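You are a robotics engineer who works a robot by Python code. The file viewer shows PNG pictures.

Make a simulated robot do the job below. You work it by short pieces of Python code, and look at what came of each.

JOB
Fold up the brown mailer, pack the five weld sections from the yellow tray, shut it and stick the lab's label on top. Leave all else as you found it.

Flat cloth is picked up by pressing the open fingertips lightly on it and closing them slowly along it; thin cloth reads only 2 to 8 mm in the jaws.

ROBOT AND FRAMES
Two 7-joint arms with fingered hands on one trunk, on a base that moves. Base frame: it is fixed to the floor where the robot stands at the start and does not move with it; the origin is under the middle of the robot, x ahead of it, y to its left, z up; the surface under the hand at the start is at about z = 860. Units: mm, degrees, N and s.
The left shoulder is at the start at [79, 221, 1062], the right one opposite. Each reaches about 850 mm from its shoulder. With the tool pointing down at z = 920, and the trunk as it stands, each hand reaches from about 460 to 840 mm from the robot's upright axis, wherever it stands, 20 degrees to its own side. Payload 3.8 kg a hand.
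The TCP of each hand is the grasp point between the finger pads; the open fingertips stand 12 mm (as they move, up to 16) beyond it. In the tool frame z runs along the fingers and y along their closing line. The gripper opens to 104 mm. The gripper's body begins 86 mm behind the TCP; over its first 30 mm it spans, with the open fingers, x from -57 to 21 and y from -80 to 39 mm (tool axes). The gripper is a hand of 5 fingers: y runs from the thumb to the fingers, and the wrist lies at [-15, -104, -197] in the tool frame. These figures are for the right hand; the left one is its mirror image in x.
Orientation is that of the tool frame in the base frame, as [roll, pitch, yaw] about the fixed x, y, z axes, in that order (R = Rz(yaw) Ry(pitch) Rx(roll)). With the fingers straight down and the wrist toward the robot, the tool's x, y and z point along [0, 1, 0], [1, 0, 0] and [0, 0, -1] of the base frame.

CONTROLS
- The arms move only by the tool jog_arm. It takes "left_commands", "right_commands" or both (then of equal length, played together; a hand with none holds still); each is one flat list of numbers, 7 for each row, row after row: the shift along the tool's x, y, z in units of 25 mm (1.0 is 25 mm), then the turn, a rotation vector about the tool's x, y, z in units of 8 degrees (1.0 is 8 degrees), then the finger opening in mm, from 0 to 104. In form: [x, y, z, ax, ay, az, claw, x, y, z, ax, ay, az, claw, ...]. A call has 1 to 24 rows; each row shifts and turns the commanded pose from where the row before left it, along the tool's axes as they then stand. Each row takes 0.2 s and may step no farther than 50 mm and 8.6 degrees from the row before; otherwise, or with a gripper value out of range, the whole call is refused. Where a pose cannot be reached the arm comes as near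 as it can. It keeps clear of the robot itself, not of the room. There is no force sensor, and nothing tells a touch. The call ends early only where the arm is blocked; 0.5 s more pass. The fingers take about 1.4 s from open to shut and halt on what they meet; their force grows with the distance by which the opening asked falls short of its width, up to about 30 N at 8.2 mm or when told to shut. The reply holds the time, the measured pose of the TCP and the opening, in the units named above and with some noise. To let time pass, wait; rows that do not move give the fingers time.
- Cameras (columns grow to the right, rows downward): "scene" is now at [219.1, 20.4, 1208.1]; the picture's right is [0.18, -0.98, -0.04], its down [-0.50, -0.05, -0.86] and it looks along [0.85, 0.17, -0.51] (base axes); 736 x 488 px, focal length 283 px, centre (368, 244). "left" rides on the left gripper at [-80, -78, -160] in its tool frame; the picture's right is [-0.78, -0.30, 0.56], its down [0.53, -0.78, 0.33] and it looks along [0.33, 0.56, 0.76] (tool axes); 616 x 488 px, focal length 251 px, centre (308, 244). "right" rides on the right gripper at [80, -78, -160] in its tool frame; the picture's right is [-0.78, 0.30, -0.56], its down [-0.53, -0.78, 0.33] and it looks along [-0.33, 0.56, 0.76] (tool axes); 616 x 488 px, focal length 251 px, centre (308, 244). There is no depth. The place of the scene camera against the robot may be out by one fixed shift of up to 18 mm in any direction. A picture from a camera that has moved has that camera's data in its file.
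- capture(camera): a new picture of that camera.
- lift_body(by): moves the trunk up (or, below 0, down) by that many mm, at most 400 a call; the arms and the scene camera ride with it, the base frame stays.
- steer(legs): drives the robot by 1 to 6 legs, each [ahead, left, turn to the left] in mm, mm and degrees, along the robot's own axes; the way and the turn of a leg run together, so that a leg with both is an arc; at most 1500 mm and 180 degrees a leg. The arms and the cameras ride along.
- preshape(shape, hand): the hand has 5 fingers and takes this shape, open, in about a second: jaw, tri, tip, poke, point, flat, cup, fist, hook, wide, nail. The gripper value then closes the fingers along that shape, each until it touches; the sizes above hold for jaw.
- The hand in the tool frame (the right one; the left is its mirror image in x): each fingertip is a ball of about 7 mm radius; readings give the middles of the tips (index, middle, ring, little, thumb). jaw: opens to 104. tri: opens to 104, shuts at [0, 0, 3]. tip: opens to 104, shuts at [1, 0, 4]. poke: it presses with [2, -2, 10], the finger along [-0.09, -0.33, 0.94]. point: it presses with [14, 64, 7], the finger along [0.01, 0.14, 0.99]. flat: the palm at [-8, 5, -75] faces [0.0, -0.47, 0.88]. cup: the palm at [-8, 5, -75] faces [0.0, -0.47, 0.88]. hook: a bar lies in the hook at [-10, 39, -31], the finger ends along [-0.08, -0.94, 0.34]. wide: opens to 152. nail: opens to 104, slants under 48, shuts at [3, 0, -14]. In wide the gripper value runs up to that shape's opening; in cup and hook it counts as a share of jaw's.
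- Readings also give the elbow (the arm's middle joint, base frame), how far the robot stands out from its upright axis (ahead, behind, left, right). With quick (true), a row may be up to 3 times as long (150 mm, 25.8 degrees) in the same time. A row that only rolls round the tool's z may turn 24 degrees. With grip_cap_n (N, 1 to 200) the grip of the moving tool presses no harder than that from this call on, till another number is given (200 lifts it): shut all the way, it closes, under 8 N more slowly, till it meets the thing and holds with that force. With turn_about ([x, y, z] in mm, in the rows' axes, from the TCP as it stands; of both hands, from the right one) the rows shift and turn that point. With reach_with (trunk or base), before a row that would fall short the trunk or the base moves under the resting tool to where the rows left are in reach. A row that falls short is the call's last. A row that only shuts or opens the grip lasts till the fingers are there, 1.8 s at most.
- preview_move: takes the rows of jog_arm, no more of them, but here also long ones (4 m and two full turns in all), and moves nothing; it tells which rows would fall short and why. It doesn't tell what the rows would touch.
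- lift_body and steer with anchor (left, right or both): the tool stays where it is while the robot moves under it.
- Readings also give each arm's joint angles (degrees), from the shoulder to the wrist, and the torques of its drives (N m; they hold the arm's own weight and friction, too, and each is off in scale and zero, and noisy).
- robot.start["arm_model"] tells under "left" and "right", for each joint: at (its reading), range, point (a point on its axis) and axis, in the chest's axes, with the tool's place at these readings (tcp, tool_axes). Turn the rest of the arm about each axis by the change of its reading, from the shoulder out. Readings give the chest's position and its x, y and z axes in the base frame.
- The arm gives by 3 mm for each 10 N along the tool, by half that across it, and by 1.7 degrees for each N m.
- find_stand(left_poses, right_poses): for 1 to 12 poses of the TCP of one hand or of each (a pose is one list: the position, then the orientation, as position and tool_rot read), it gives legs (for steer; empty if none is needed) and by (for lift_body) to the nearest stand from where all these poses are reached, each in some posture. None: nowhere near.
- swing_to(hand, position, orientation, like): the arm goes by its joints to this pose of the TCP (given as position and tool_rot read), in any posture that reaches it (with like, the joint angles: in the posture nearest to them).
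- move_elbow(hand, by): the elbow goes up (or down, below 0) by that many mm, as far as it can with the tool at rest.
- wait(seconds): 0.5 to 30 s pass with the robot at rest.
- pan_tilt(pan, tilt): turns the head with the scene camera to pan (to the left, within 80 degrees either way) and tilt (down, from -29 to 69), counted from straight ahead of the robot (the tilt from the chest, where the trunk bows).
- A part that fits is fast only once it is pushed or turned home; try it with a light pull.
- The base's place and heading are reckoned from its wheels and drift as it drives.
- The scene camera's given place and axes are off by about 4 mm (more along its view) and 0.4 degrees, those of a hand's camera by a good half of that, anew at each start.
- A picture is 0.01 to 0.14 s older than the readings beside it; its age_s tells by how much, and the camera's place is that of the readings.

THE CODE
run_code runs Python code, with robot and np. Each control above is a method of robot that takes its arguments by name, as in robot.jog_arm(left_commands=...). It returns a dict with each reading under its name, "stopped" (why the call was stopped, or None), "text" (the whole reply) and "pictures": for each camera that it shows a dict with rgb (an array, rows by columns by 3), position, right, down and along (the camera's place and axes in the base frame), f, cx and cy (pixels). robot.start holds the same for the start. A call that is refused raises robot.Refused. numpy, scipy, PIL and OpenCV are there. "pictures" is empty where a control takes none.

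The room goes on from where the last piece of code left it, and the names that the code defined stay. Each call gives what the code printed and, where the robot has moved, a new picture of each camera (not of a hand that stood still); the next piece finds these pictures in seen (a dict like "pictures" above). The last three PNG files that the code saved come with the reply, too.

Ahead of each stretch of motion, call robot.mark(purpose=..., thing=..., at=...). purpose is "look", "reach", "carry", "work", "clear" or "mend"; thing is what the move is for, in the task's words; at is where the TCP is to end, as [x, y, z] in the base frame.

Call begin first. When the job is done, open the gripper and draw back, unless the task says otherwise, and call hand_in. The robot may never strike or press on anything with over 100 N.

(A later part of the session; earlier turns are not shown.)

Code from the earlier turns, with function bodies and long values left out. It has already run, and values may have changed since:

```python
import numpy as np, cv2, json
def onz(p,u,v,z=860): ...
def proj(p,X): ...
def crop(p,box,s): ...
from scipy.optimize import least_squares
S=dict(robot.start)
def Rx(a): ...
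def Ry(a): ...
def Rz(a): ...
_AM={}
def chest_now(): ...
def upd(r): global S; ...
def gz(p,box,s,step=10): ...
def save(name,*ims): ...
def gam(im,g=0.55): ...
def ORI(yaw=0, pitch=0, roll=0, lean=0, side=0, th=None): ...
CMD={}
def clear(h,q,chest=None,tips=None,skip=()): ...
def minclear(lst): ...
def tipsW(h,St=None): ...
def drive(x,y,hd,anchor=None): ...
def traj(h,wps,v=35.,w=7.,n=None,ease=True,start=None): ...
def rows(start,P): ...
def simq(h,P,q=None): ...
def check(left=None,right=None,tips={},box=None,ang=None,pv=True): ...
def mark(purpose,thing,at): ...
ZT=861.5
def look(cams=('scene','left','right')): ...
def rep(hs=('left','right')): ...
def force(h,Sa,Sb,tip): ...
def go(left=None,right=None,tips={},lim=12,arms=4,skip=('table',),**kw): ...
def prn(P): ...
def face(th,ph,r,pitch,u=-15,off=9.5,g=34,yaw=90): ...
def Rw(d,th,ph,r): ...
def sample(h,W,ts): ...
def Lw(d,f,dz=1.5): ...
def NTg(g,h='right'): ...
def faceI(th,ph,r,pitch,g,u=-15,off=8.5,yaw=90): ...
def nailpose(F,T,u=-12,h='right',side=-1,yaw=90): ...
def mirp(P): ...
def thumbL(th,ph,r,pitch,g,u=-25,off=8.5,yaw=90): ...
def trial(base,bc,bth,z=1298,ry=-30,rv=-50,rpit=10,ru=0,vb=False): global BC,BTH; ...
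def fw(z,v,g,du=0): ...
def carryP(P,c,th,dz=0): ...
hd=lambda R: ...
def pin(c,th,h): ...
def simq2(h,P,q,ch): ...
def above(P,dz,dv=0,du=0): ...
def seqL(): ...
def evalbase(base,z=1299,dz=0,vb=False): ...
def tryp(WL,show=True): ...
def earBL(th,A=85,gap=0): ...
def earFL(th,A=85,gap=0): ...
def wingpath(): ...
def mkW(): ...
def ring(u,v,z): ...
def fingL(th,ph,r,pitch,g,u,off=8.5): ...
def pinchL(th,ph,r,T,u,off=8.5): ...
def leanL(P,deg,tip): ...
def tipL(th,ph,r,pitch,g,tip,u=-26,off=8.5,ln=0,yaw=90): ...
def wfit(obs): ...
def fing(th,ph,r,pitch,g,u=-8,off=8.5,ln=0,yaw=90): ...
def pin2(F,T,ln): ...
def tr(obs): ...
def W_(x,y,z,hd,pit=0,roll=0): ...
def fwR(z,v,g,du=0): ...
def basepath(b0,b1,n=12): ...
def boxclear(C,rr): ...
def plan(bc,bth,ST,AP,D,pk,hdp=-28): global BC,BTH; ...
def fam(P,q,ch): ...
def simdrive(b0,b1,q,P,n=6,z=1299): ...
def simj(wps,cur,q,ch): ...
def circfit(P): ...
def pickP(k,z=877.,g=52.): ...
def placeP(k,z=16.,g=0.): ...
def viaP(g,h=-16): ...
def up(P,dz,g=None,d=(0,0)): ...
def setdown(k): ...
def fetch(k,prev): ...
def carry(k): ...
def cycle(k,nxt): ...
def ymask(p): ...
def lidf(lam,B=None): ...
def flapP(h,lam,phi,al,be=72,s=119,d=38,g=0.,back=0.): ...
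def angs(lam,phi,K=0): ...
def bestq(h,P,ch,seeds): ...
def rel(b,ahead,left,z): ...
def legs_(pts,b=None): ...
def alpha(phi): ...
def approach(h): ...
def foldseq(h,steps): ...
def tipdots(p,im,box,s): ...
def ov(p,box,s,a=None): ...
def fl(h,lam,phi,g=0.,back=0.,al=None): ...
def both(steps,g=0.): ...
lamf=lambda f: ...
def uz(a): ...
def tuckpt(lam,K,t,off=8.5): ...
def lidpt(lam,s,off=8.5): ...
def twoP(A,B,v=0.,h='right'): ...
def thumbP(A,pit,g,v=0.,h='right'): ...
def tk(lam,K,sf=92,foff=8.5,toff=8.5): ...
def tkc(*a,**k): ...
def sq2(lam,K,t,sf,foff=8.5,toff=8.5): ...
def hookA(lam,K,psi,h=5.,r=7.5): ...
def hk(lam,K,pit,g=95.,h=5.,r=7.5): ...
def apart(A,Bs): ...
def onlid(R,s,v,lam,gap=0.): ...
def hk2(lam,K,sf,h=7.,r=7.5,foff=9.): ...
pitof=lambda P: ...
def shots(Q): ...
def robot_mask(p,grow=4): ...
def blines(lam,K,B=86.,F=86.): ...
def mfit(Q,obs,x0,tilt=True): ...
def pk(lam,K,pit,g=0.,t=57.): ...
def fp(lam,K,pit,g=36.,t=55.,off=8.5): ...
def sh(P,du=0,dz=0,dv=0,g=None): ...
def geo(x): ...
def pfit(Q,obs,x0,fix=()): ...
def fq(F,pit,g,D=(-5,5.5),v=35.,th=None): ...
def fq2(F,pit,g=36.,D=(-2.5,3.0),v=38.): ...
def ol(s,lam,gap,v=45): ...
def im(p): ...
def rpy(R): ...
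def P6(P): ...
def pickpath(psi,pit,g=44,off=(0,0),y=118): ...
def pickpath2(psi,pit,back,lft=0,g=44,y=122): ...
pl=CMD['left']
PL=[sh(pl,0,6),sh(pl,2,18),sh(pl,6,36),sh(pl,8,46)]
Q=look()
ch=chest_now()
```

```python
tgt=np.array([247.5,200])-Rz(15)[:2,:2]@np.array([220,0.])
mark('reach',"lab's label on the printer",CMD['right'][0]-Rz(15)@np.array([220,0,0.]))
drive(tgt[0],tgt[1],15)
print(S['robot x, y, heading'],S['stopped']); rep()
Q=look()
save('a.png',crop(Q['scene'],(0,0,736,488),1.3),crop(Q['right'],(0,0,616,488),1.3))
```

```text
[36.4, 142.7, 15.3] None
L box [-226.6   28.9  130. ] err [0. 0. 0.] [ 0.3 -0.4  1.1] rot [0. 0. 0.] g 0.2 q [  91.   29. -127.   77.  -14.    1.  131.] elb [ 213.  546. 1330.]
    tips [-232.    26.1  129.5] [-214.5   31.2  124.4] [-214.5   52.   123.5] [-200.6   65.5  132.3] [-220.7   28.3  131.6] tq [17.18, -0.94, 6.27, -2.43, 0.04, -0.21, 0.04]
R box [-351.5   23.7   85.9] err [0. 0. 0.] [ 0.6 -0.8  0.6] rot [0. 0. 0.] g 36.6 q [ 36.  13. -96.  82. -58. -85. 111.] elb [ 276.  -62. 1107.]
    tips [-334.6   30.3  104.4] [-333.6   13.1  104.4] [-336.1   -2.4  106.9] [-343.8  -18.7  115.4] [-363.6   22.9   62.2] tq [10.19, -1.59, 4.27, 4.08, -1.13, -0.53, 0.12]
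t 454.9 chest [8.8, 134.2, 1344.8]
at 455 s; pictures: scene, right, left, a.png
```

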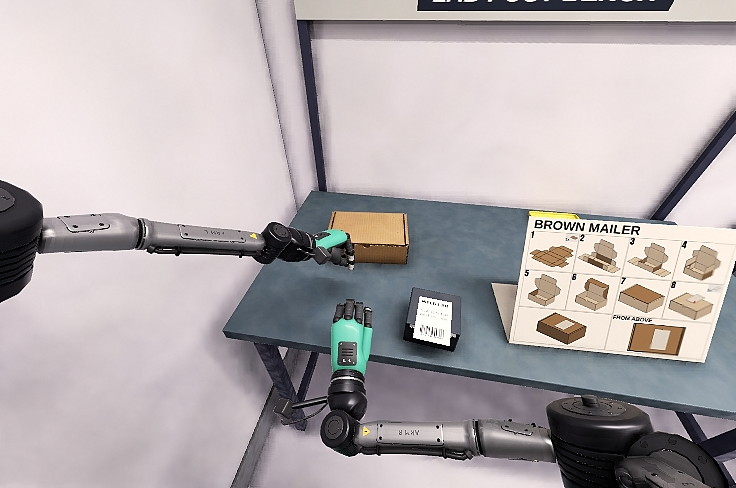

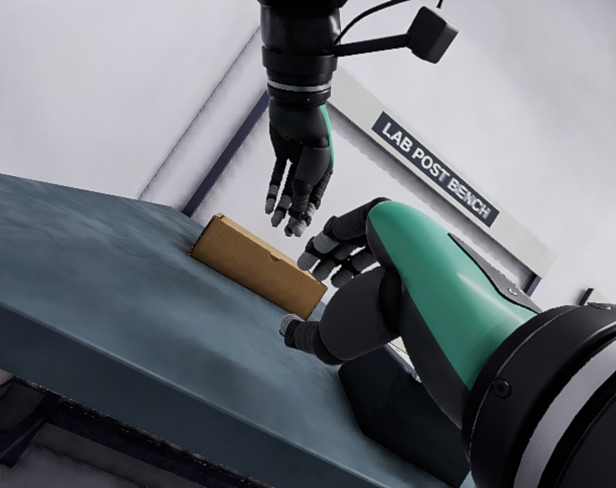

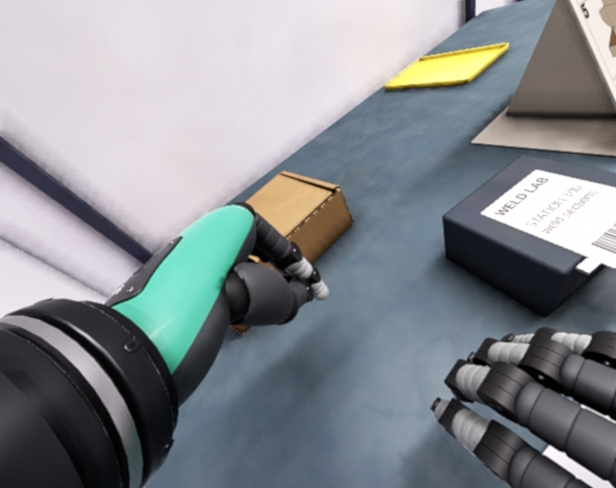

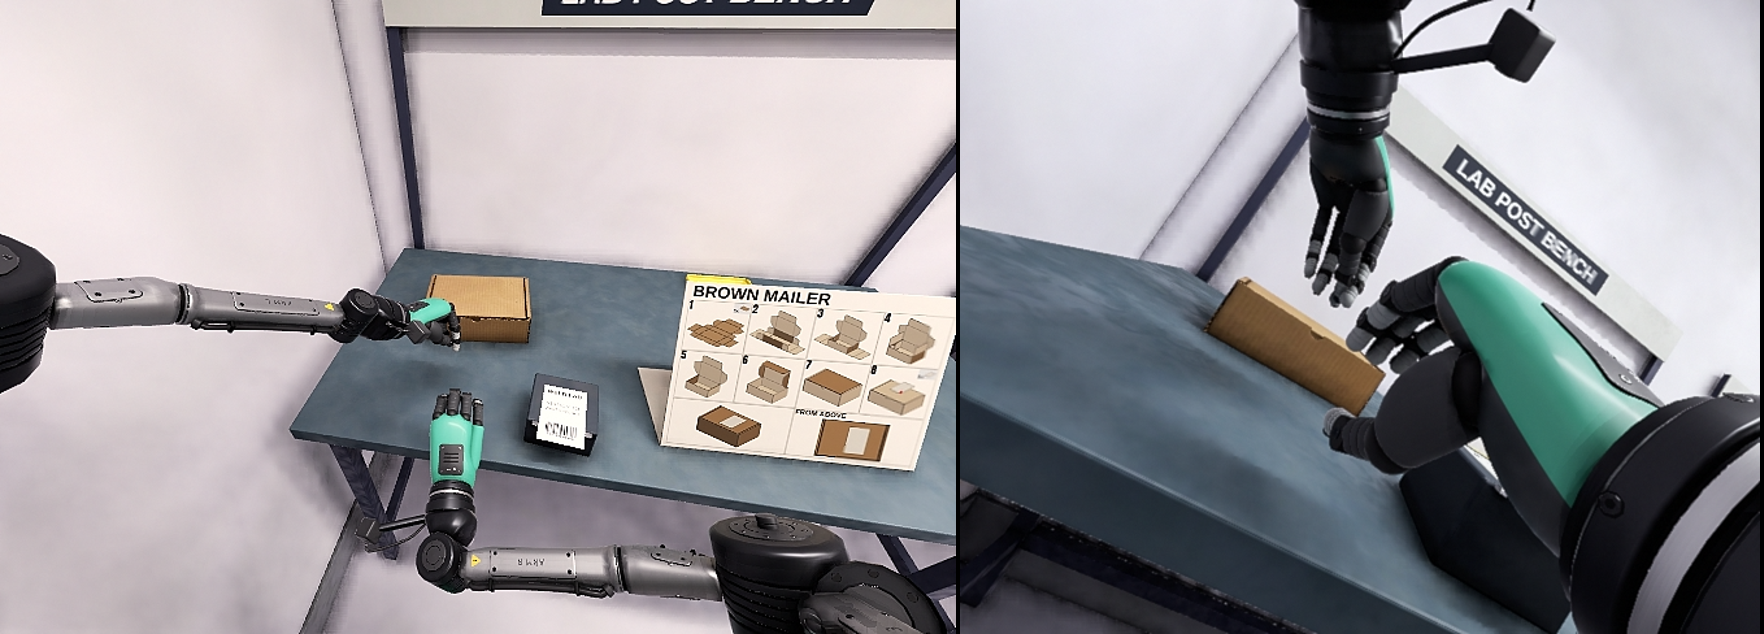

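```python
save('a.png',gz(Q['scene'],(395,280,475,360),11,5),gz(Q['left'],(435,140,616,325),4.75,10))
```

```text
at 455 s; pictures: a.png
```

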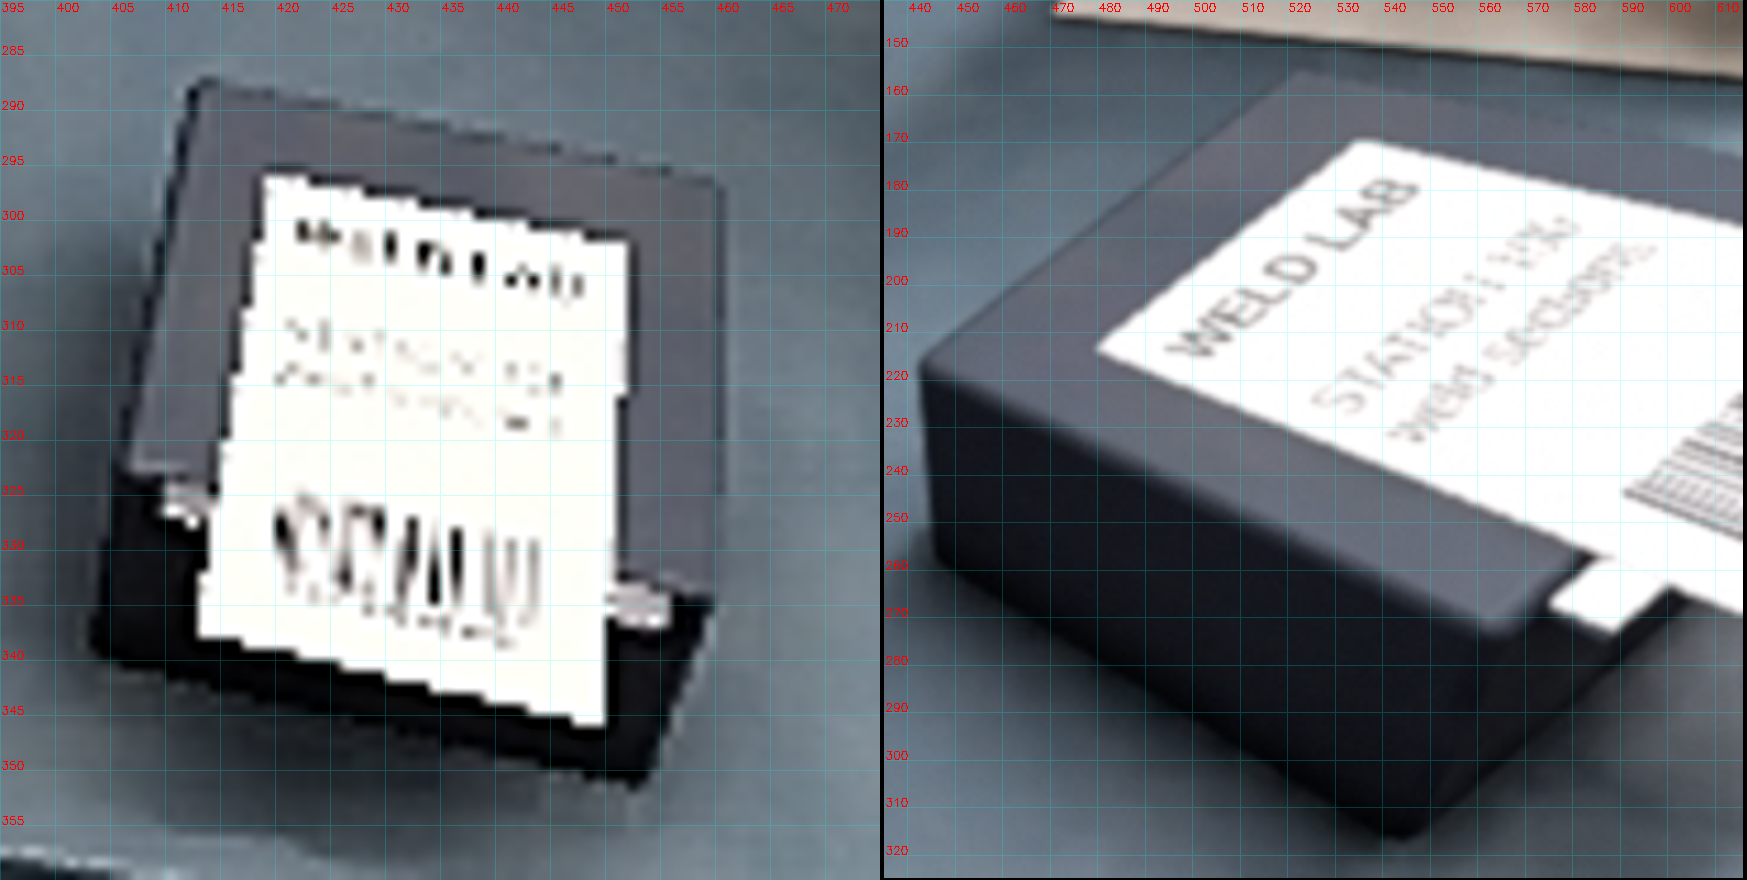

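```python
def labc(x,L=117,W=78):
    # x: cx,cy,z,yaw,tilt(near end up),roll
    V=np.array([[L/2,W/2,0],[L/2,-W/2,0],[-L/2,-W/2,0],[-L/2,W/2,0]])
    return V@(Rz(x[3])@Ry(x[4])@Rx(x[5] if len(x)>5 else 0)).T+x[:3]
def lfit(Q,obs,x0,wt=1.,size=False):
    n=len(x0)
    def r(x):
        V=labc(x[:n],*(x[n:] if size else ())); o=[]
        for cam,i,uv in obs:
            uv=np.array(uv,float).reshape(-1,2)
            if isinstance(i,tuple):
                a,b=proj(Q[cam],V[list(i)]); t=(b-a)/np.linalg.norm(b-a); o+=list((uv-a)@np.array([-t[1],t[0]]))
            else: o+=list(proj(Q[cam],V[[i]])[0]-uv[0])
        return np.r_[o,(x[4:n]-np.array(x0[4:n]))*wt]
    s=least_squares(r,np.r_[x0,[117,78] if size else []]); print(s.x.round(1),s.fun.round(1)); return s.x
obs=[('scene',0,(419,295.7)),('scene',1,(452.3,302)),('scene',2,(450,346.4)),('scene',3,(412.8,337.8)),('left',0,(479.5,213.3)),('left',1,(535,169)),('left',(0,3),[(580,255.5),(615,269.5)]),('left',(1,2),[(615,188)])]
xl=lfit(Q,obs,[532,123,930,0,0],wt=.1,size=True); xl=lfit(Q,obs,[532,123,930,0,0],wt=1); print(labc(xl))
for c,uv in (('scene',(409.8,326.6)),('scene',(455.5,337.4)),('left',(589,273.5)),('left',(575,267))): print(onz(Q[c],uv,xl[2]-.5))
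print(onz(Q['scene'],(403,339.5),ZT),onz(Q['scene'],(453.5,351.5),ZT),onz(Q['left'],(545,317),ZT))
```

```text
[529.7 121.4 937.5   0.6  -1.1 115.8  77.1] [ 0.4 -0.1 -0.3 -0.  -0.  -0.1  0.1  0.1 -0.1  0.2  0.1 -0.1  0.2 -0.2  0.1 -0.1]
[529.6 121.1 937.3   0.3  -0.3] [ 0.4 -0.1  0.1  0.2  0.3  0.2 -0.1  0.1 -0.7  0.6  0.2  0.1  0.1 -0.2  0.6 -0.3]
[[587.9 160.5 937.7]
 [588.3  82.5 937.7]
 [471.3  81.8 937. ]
 [470.9 159.8 937. ]]
Traceback (most recent call last):
  File "code313", line 19, in <module>
    for c,uv in (('scene',(409.8,326.6)),('scene',(455.5,337.4)),('left',(589,273.5)),('left',(575,267))): print(onz(Q[c],uv,xl[2]-.5))
                                                                                                                 ~~~^^^^^^^^^^^^^^^^^^
  File "code2", line 7, in onz
    o,d=ray(p,u,v); return o+d*(z-o[2])/d[2]
        ~~~^^^^^^^
  File "code2", line 4, in ray
    d=p['along']+p['right']*(u-p['cx'])/p['f']+p['down']*(v-p['cy'])/p['f']
                             ~^~~~~~~~
TypeError: unsupported operand type(s) for -: 'tuple' and 'float'
at 455 s; pictures: none, as the robot has not moved
```

```python
for c,uv in (('scene',(409.8,326.6)),('scene',(455.5,337.4)),('left',(589,273.5)),('left',(575,267))): print(onz(Q[c],*uv,xl[2]-.5))
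pre=(np.array([440,122,938.]),ORI(0,66,0,th=6),38.)
w2=(np.array([441,205,944.]),ORI(0,62,0,th=9),60.)
mark('reach',"lab's label on the printer",pre[0])
r=robot.preshape(shape='tri',hand='right'); upd(r); CMD['right']=(CMD['right'][0],CMD['right'][1],104.)
print(S['right_fingertips'],S['right_grip_width'])
P=traj('right',[w2,pre],v=30,w=6)
check(right=P,pv=True)
```

```text
[496.8 169.9 936.8]
[495.8  71.9 936.8]
[497.2 171.3 936.8]
[505.4 171.  936.8]
[[9.5, 57.3, 2.9], [-8.7, 58.4, 4.6], [-25.6, -7.8, -52.3], [-37.1, -8.8, -57.9], [-0.3, -58.3, 2.3]] 97.6
right 8 rows; ikerr 0.0 margin [96. 38. 44. 49. 92. 14. 51.] q end [  30.   35. -103.   95.  -72. -101.  121.] elbow [ 260. -177. 1120.]
    {'table': (33, 'thumb', 0), 'printer': (58, 'f1', 4), 'label': (47, 'f1', 6), 'card': (218, 'f1', 7), 'wall': (357, 'cam', 0)}
    arms apart (74, 'thumb', 'f0', 0)
    preview: every row is in reach | right fingertips at the last pose, as now bent (base frame): [[464.0, 134.0, 990.0], [468.0, 117.0, 991.0], [391.0, 92.0, 953.0], [386.0, 81.0, 955.0], [417.0, 120.0, 884.0]]
at 456 s; pictures: scene, right
```

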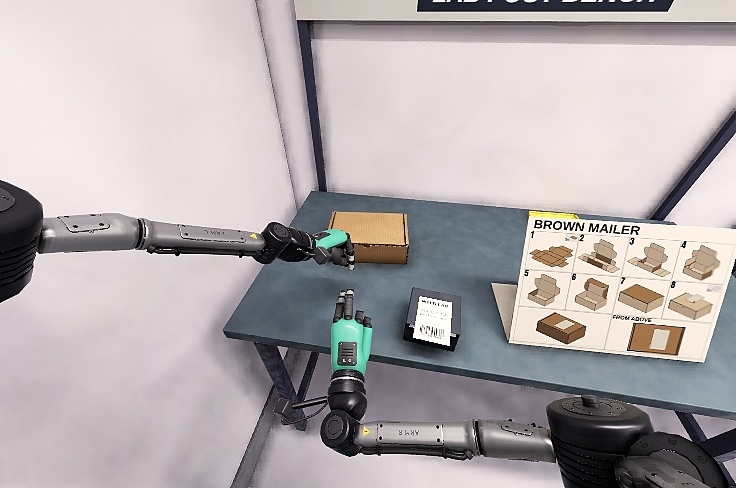

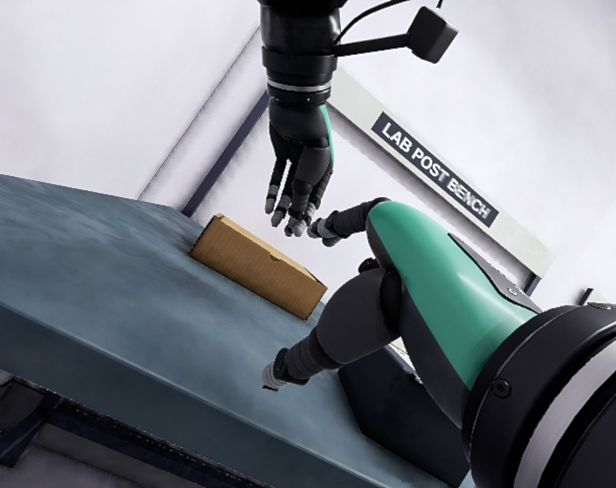

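```python
go(right=P,quiet=True,grip_cap_n=8)
rep(['right']); print(S['right_position'],S['right_fingertips'])
Q=look()
def drawlab(p,box,s,x):
    im=np.array(gam(crop(p,box,s),.7)) ; 
    im=np.ascontiguousarray(im)
    uv=(proj(p,labc(x))-box[:2])*s
    cv2.polylines(im,[uv.astype(np.int32)],True,(255,0,255),1)
    for t in (proj(p,tipsW('right'))-box[:2])*s: cv2.circle(im,(int(t[0]),int(t[1])),3,(0,255,255),-1)
    return im
print(type(crop(Q['right'],(150,180,450,420),3)))
save('a.png',gam(gz(Q['right'],(170,200,430,420),3.6,10),.7),drawlab(Q['right'],(170,200,430,420),3.6,xl))
save('b.png',drawlab(Q['left'],(416,140,616,340),4,xl),drawlab(Q['scene'],(390,280,490,380),8,xl))
```

```text
R box [-416.1 -150.1   78. ] err [-0.4 -0.4  1.3] [ 0.5 -1.   1.7] rot [0.1 0.1 0. ] g 39.6 q [  30.   36. -102.   96.  -72. -101.  121.] elb [ 260. -178. 1120.]
    tips [-401.  -143.3   99.6] [-402.8 -160.5  100.4] [-472.8 -169.8   94. ] [-479.3 -179.7   96.5] [-426.1 -148.6   50.3] tq [6.93, 2.08, 3.29, 3.78, -0.9, -0.8, 0.08]
t 460.2 chest [8.4, 134.0, 1344.6]
[439.7, 121.5, 939.3] [[8.3, 25.6, 4.4], [-9.0, 26.3, 3.9], [-25.0, -7.6, -56.3], [-35.5, -7.6, -62.4], [0.5, -29.4, 2.1]]
<class 'numpy.ndarray'>
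at 460 s; pictures: scene, right, a.png, b.png
```

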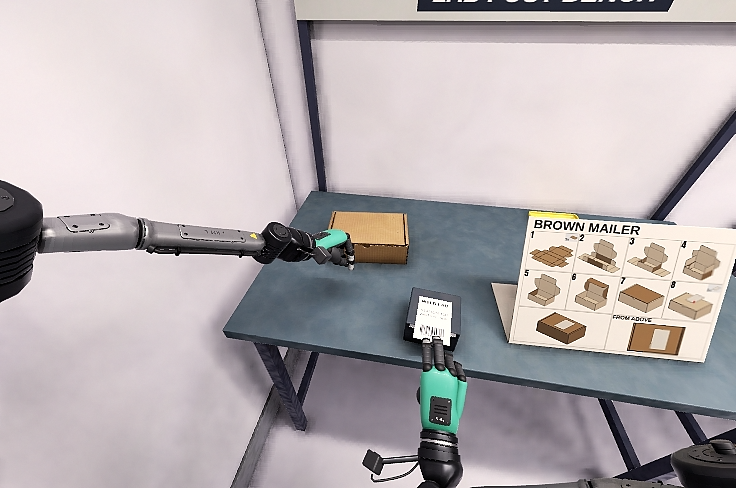

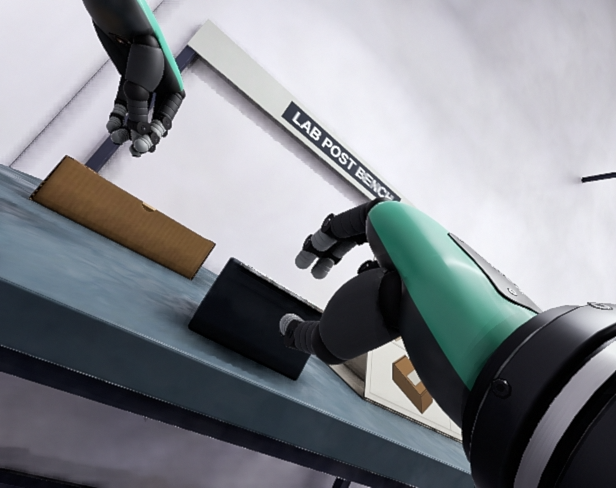

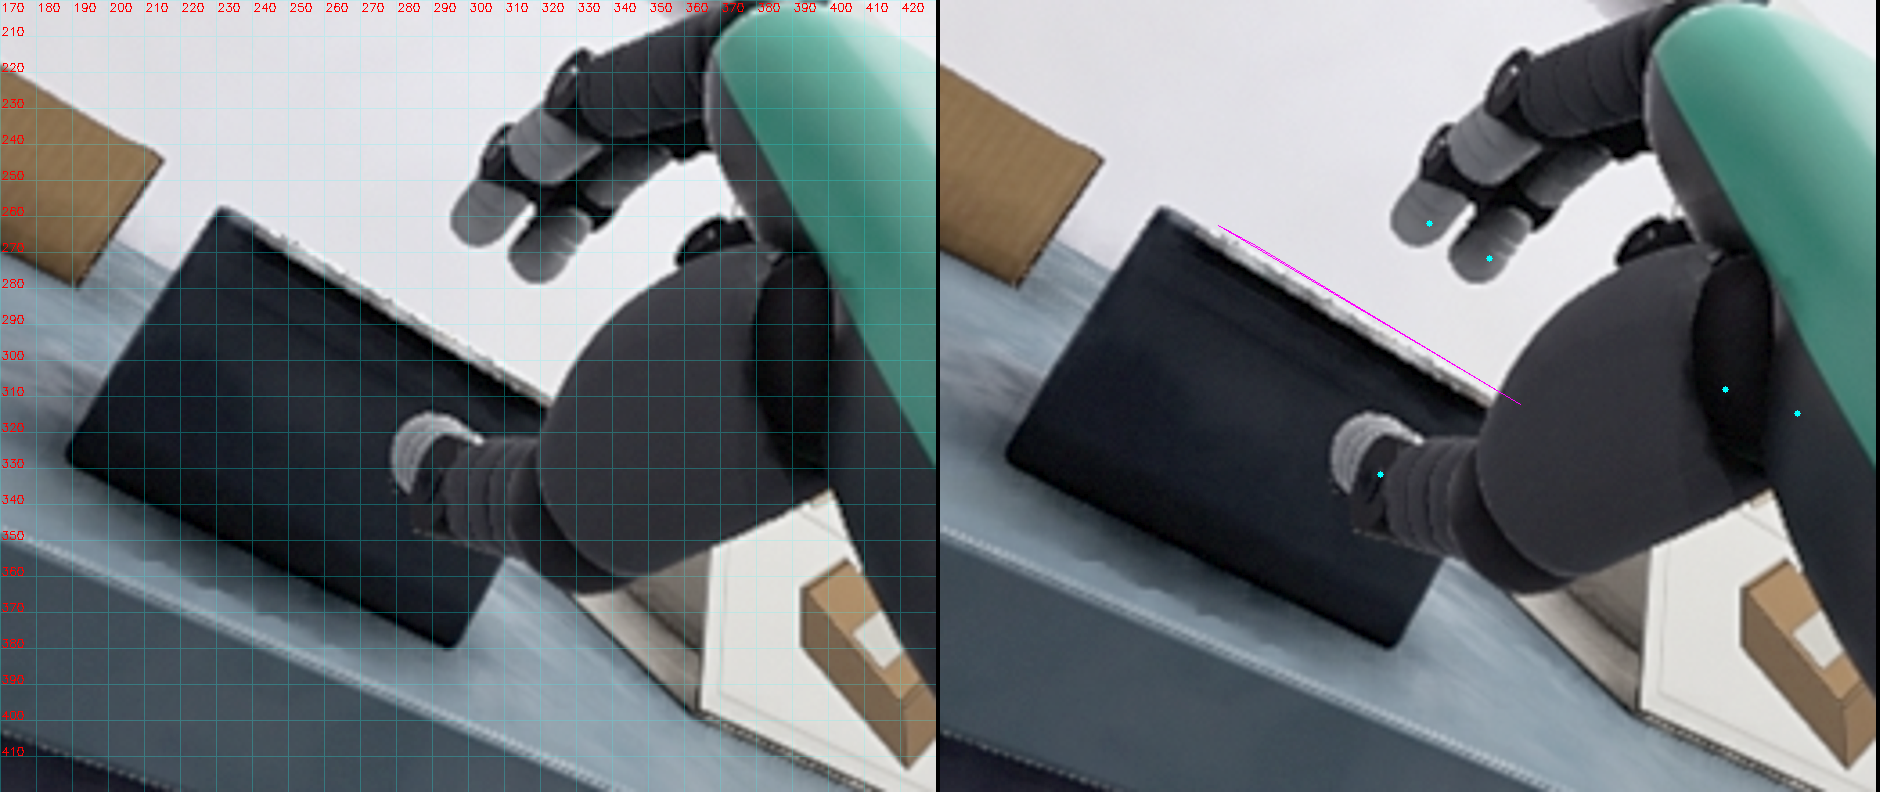

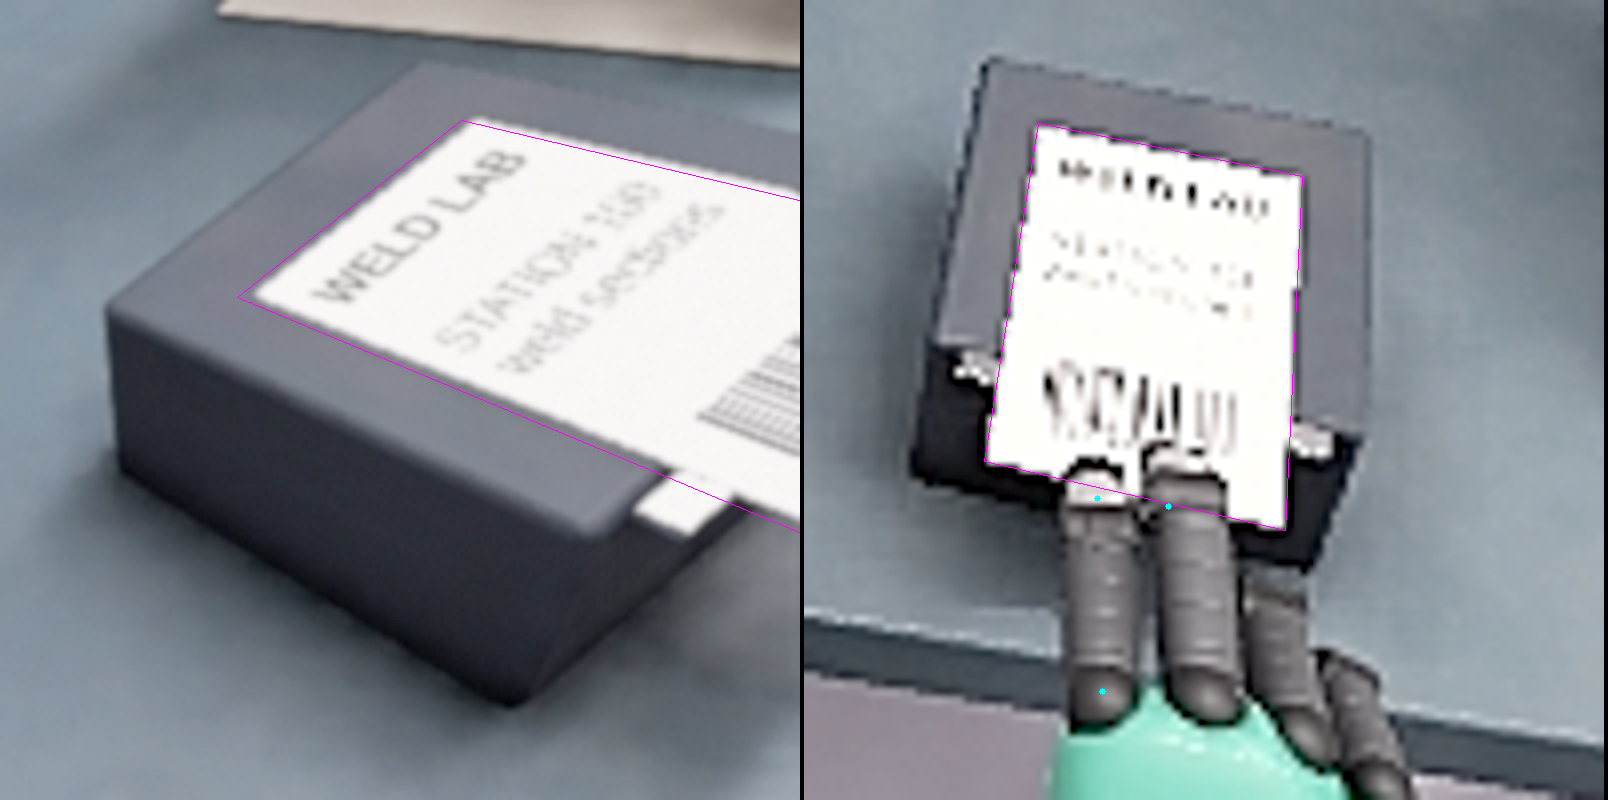

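```python
pick=(np.array([486.3,122,936.6]),ORI(0,67,0,th=6),26.)
P=traj('right',[pick],v=13)
mark('reach',"lab's label on the printer",pick[0])
check(right=P,pv=True)
go(right=P,quiet=True,lim=-5)
S2=dict(S)
rep(['right']); print(S['right_position'],S['right_fingertips'],tipsW('right'))
Q=look()
save('a.png',gam(gz(Q['right'],(170,200,430,420),3.6,10),.7),drawlab(Q['right'],(170,200,430,420),3.6,xl))
```

```text
right 5 rows; ikerr 0.0 margin [96. 58. 45. 50. 92. 14. 48.] q end [  33.   35. -100.   90.  -70.  -97.  124.] elbow [ 271. -172. 1125.]
    {'table': (41, 'thumb', 3), 'printer': (17, 'f0', 4), 'label': (14, 'f0', 4), 'card': (191, 'f1', 4), 'wall': (502, 'cam', 0)}
    arms apart (205, 'f0', 'f0', 4)
    preview: every row is in reach | right fingertips at the last pose, as now bent (base frame): [[498.0, 132.0, 959.0], [500.0, 115.0, 959.0], [434.0, 92.0, 953.0], [429.0, 80.0, 953.0], [478.0, 122.0, 911.0]]
R box [-370.6 -157.9   76.4] err [0.3 1.2 1.4] [0.2 0.3 1.3] rot [ 0.2  0.1 -0.2] g 29.1 q [ 32.  35. -99.  90. -70. -96. 124.] elb [ 267. -174. 1124.]
    tips [-357.  -150.2   94.6] [-360.9 -167.8   94.3] [-427.5 -177.9   91.5] [-434.2 -187.3   93.8] [-376.5 -157.9   57.1] tq [8.41, 2.27, 3.71, 3.31, -0.88, -0.71, 0.15]
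t 462.0 chest [8.6, 134.1, 1344.6]
[486.4, 123.2, 938.0] [[9.1, 21.7, 4.6], [-8.8, 20.6, 2.7], [-25.5, -7.5, -56.2], [-35.5, -7.6, -62.4], [-0.7, -20.1, 2.2]] [[498.2 133.5 956.2]
 [497.8 115.5 955.9]
 [434.6  92.3 953.1]
 [429.9  81.7 955.4]
 [480.6 122.  918.6]]
at 462 s; pictures: scene, right, a.png
```

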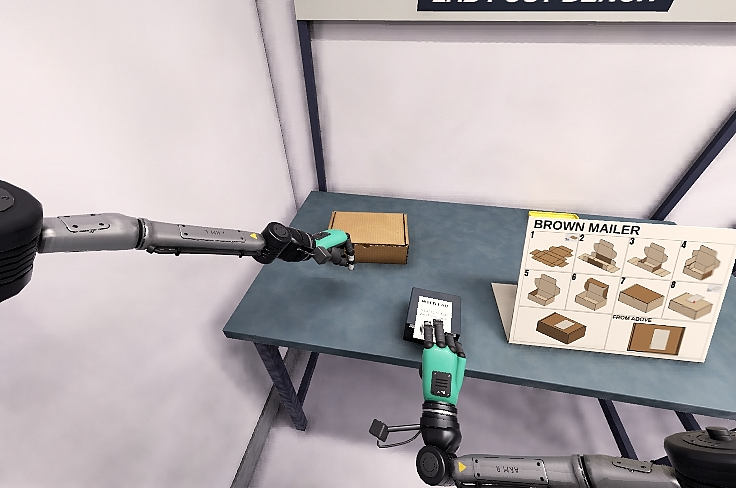

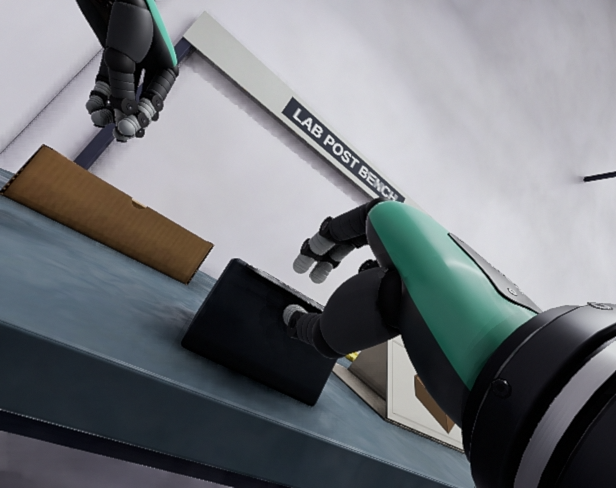

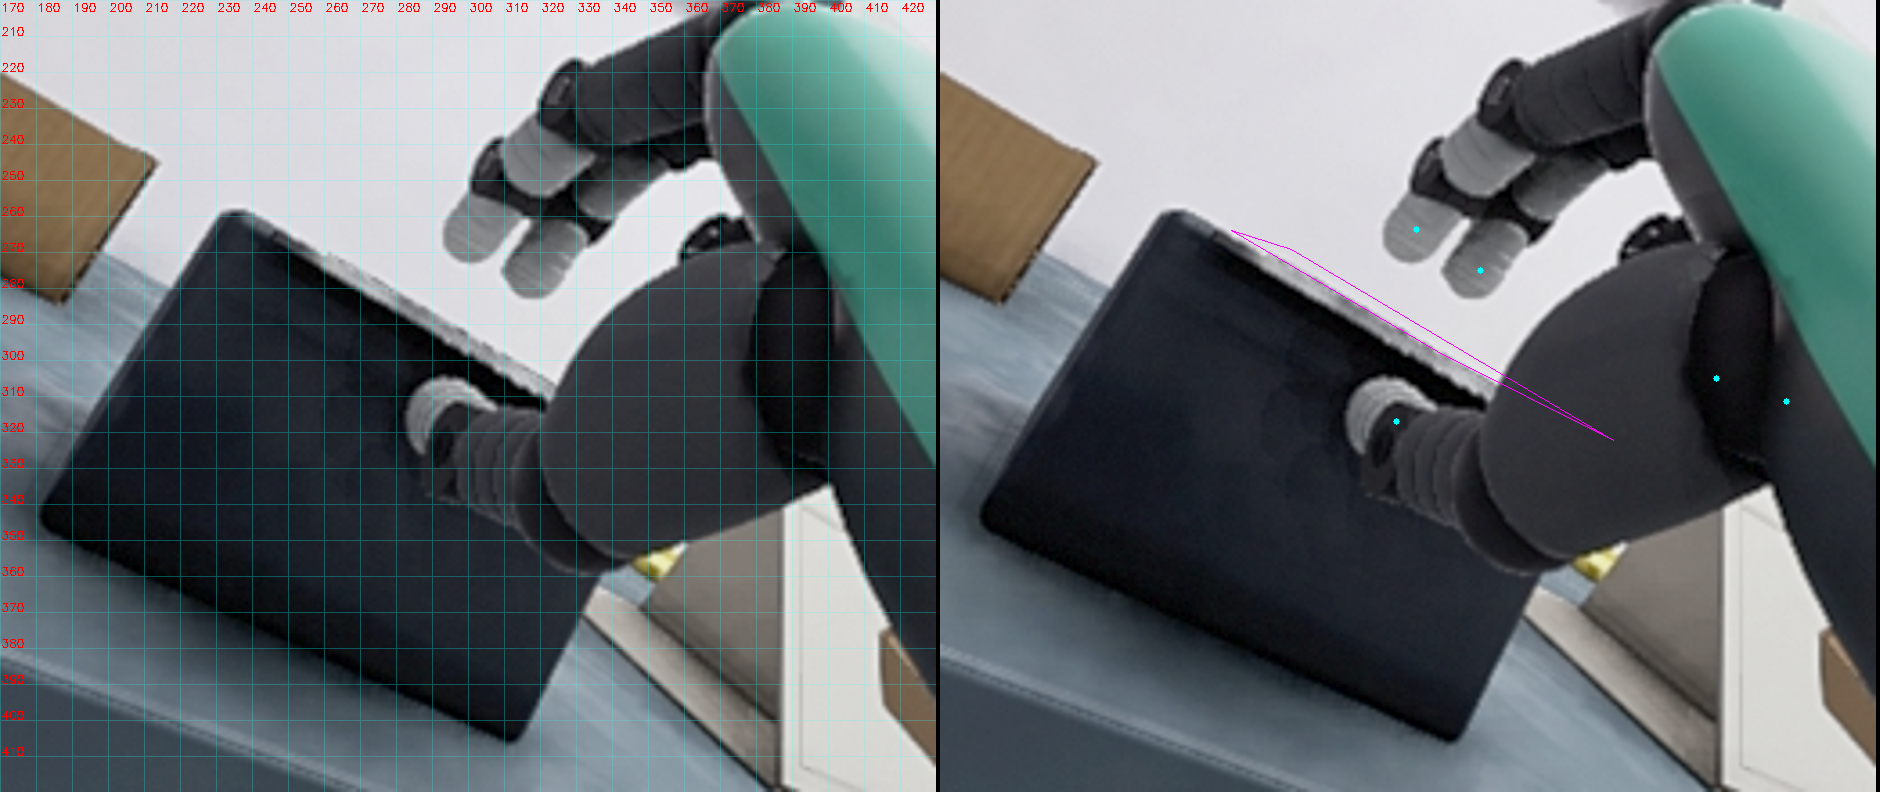

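```python
p,R,g=CMD['right']; p=p+[0,0,-1.2]
mark('reach',"lab's label on the printer",p)
go(right=[(p,R,12.),(p,R,0.),(p,R,0.),(p,R,0.)],quiet=True,lim=-15,grip_cap_n=8)
rep(['right']); print(S['right_position'],S['right_fingertips'],tipsW('right'),force('right',S,S2,np.zeros(3))[0])
Q=look()
save('a.png',gam(gz(Q['right'],(170,200,430,420),3.6,10),.7),drawlab(Q['left'],(416,140,616,340),3.96,xl))
```

```text
R box [-370.9 -157.    76.7] err [0.6 1.6 2.4] [-0.7  1.7  3.1] rot [ 0.3 -0.1 -0.2] g 0.0 q [ 32.  35. -99.  90. -70. -96. 124.] elb [ 269. -173. 1126.]
    tips [-363.  -148.    79.4] [-365.8 -166.5   81.7] [-430.  -177.4   93.1] [-437.8 -186.8   95.5] [-371.2 -156.1   69.5] tq [6.91, 2.83, 2.29, 2.96, -0.18, -0.28, 0.06]
t 464.1 chest [6.6, 135.1, 1345.4]
[486.6, 123.7, 937.8] [[9.7, 5.2, 5.4], [-8.9, 7.0, 3.6], [-26.1, -6.8, -58.8], [-36.2, -7.2, -66.0], [0.8, -6.8, 2.4]] [[492.6 134.  940.5]
 [493.5 115.4 942.8]
 [432.7  91.9 954.3]
 [427.   81.2 956.7]
 [486.1 124.5 930.6]] [1.  0.2 3.7]
at 464 s; pictures: scene, right, a.png
```

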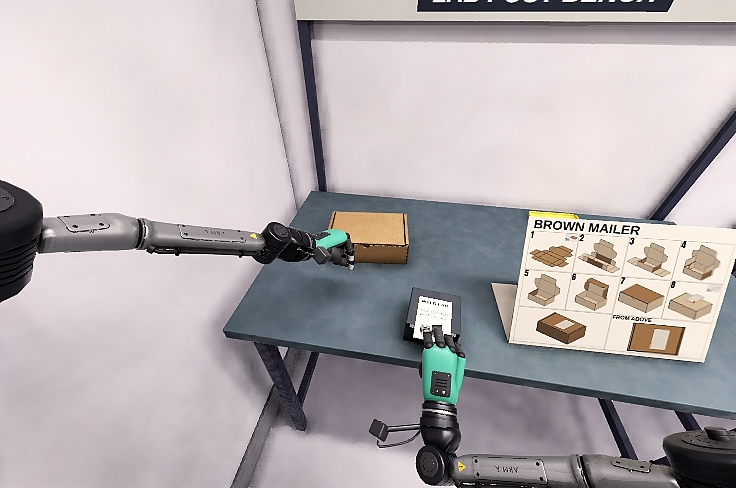

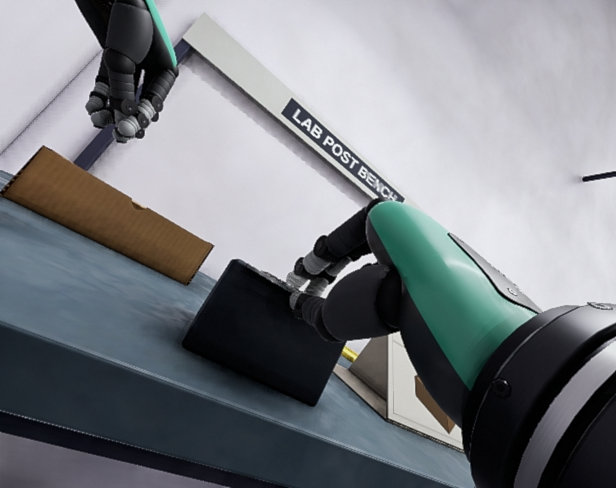

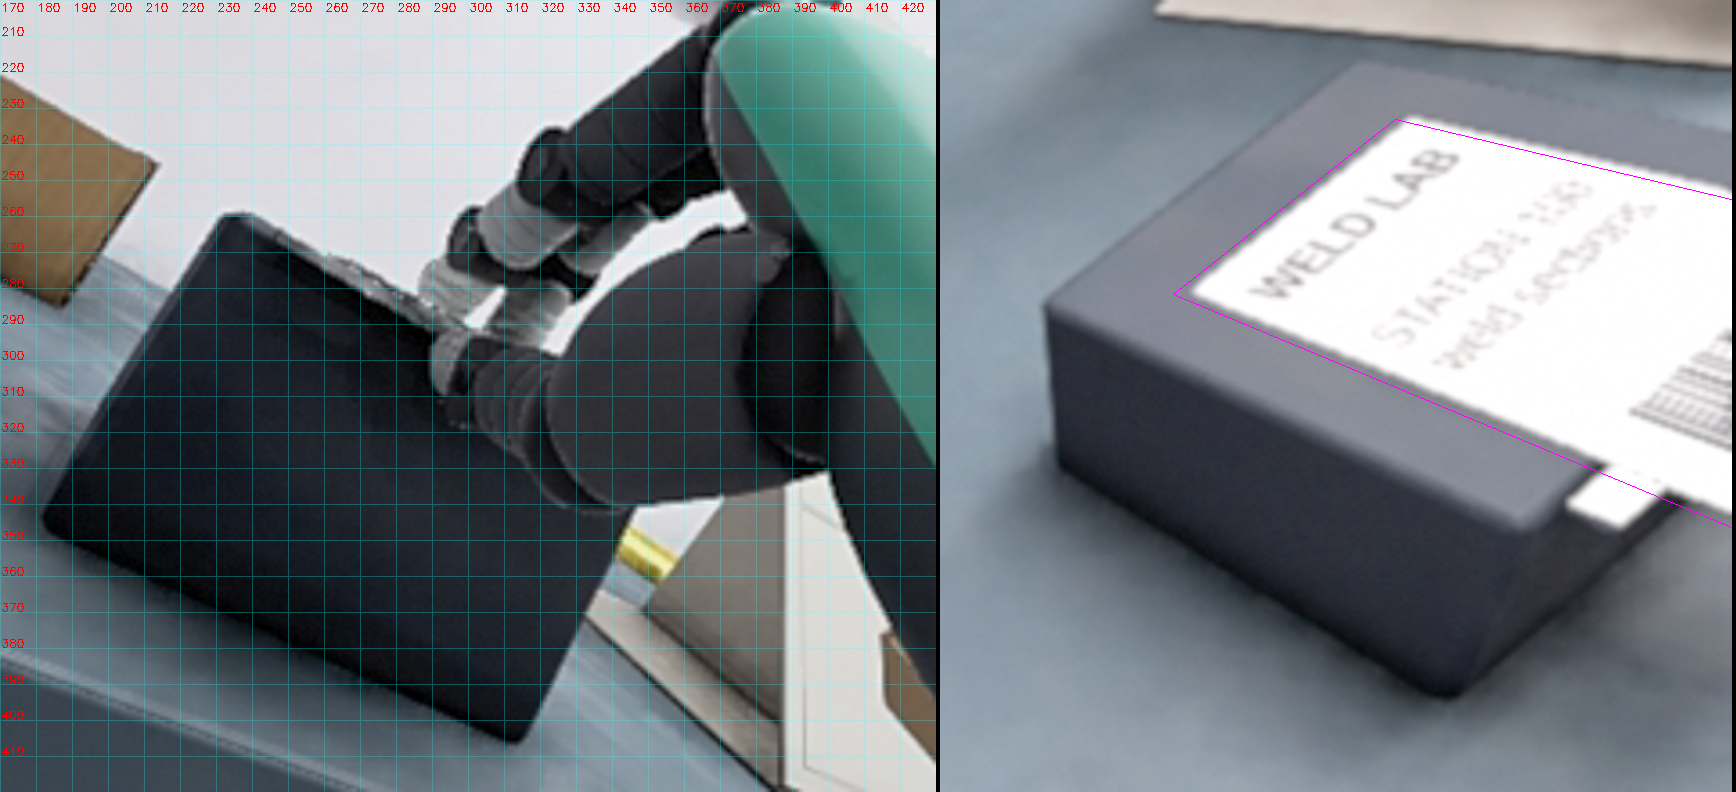

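```python
p,R,g=CMD['right']
P=[(p+[0,0,3],R,0.),(p+[-0.5,0,8],R,0.),(p+[-1,0,14],R,0.),(p+[-2,0,20],R,0.)]
mark('carry',"lab's label",P[-1][0])
go(right=P,quiet=True,lim=-15)
rep(['right']); print(S['right_position'],S['right_fingertips'],tipsW('right'),force('right',S,S2,np.zeros(3))[0])
Q=look()
save('a.png',gam(gz(Q['right'],(170,200,430,420),3.6,10),.7),drawlab(Q['left'],(416,140,616,340),3.96,xl))
```

```text
R box [-373.7 -156.7   95.2] err [-0.3  2.5  0.7] [-1.5  0.6  1.8] rot [ 0.2  0.1 -0.1] g 0.0 q [  34.   37. -100.   95.  -70.  -97.  122.] elb [ 275. -180. 1133.]
    tips [-367.7 -148.9   97.3] [-368.9 -166.1   97.5] [-437.9 -175.6  115.8] [-445.3 -187.6  117.1] [-374.1 -155.8   88. ] tq [8.77, 2.39, 3.85, 3.5, -1.07, -0.79, 0.17]
t 465.6 chest [7.1, 134.9, 1345.4]
[483.5, 124.4, 956.1] [[8.4, 4.0, 4.0], [-8.9, 4.4, 4.3], [-25.0, -5.3, -65.2], [-37.7, -6.5, -71.4], [0.8, -6.8, 2.4]] [[487.9 133.3 958.2]
 [490.1 116.1 958.4]
 [424.4  93.1 976.7]
 [419.5  79.8 978. ]
 [483.  125.2 948.9]] [ 0.2 -0.1 -0.9]
at 466 s; pictures: scene, right, a.png
```

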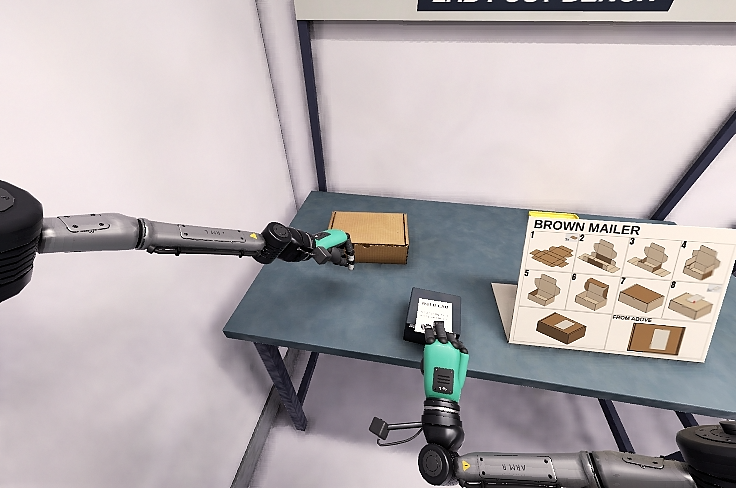

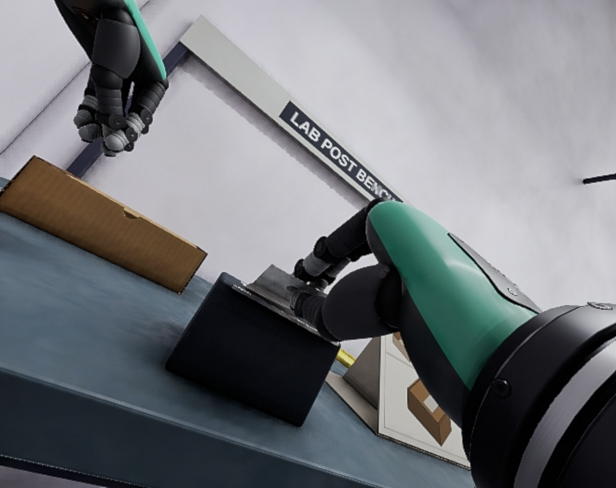

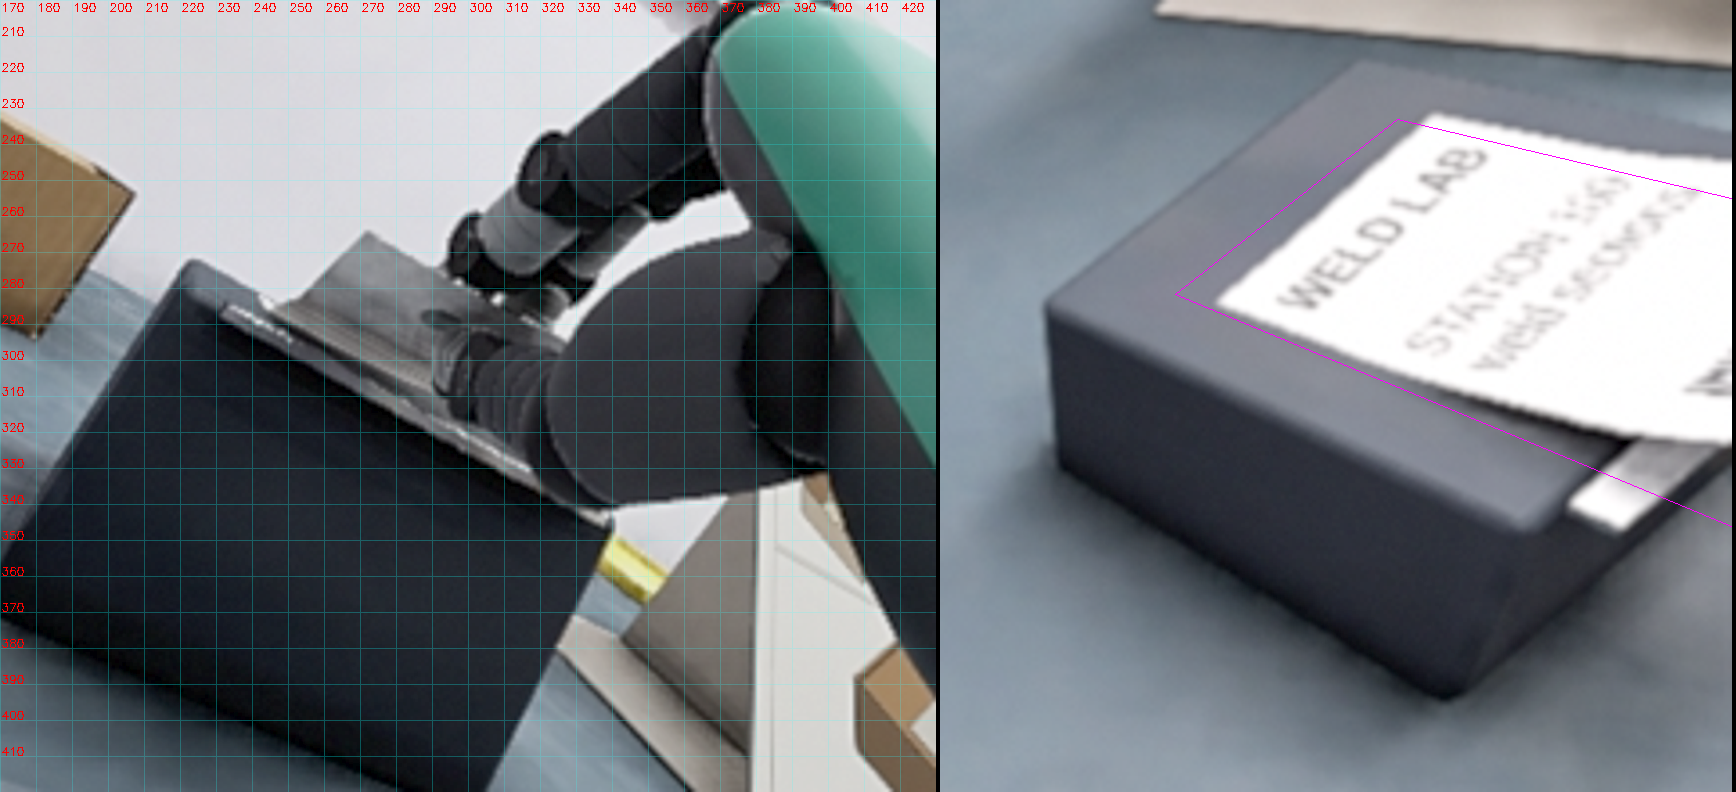

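```python
p,R,g=CMD['right']
wp=[(p+[3,0,25],R,0.),(p+[12,4,55],ORI(0,68,0,th=7),0.),(p+[22,14,80],ORI(0,69,0,th=9),0.)]
P=traj('right',wp,v=14)
check(right=P,pv=True)
mark('carry',"lab's label",P[-1][0])
go(right=P,quiet=True,lim=-15)
rep(['right']); print(S['right_position'],S['right_fingertips'],tipsW('right'))
Q=look()
save('a.png',gam(gz(Q['right'],(170,200,430,420),3.6,10),.7),gz(Q['left'],(416,40,616,280),3.3,10))
save('b.png',gz(Q['scene'],(385,260,485,360),8,5))
```

```text
right 8 rows; ikerr 0.0 margin [100.  61.  47.  36.  94.  18.  51.] q end [ 41.  44. -98. 108. -68. -92. 115.] elbow [ 292. -203. 1166.]
    {'table': (84, 'thumb', 0), 'printer': (23, 'thumb', 0), 'label': (10, 'thumb', 0), 'card': (197, 'f1', 0), 'wall': (503, 'cam', 7)}
    arms apart (175, 'cam', 'palm', 7)
    preview: every row is in reach | right fingertips at the last pose, as now bent (base frame): [[510.0, 146.0, 1038.0], [513.0, 129.0, 1039.0], [448.0, 102.0, 1055.0], [444.0, 90.0, 1056.0], [507.0, 136.0, 1029.0]]
R box [-350.2 -147.6  175.3] err [-0.7  1.3  1. ] [-2.9  1.5  1.7] rot [ 0.1 -0.1 -0.2] g 0.0 q [ 40.  43. -98. 108. -68. -93. 114.] elb [ 293. -202. 1164.]
    tips [-344.7 -139.4  177.6] [-345.1 -156.7  177.8] [-414.1 -169.6  193.5] [-421.  -182.   194.6] [-349.5 -148.3  168.8] tq [8.91, 3.62, 4.53, 4.12, -1.09, -0.66, 0.1]
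t 470.5 chest [7.1, 135.0, 1345.1]
[505.4, 137.1, 1036.4] [[8.4, 4.0, 4.0], [-8.9, 4.4, 4.3], [-25.0, -5.3, -65.2], [-37.7, -6.5, -71.4], [-0.7, -5.8, 3.0]] [[ 509.2  146.2 1038.7]
 [ 512.3  129.2 1039. ]
 [ 447.2  102.8 1054.7]
 [ 443.    89.3 1055.7]
 [ 506.2  136.5 1029.9]]
at 471 s; pictures: scene, right, a.png, b.png
```

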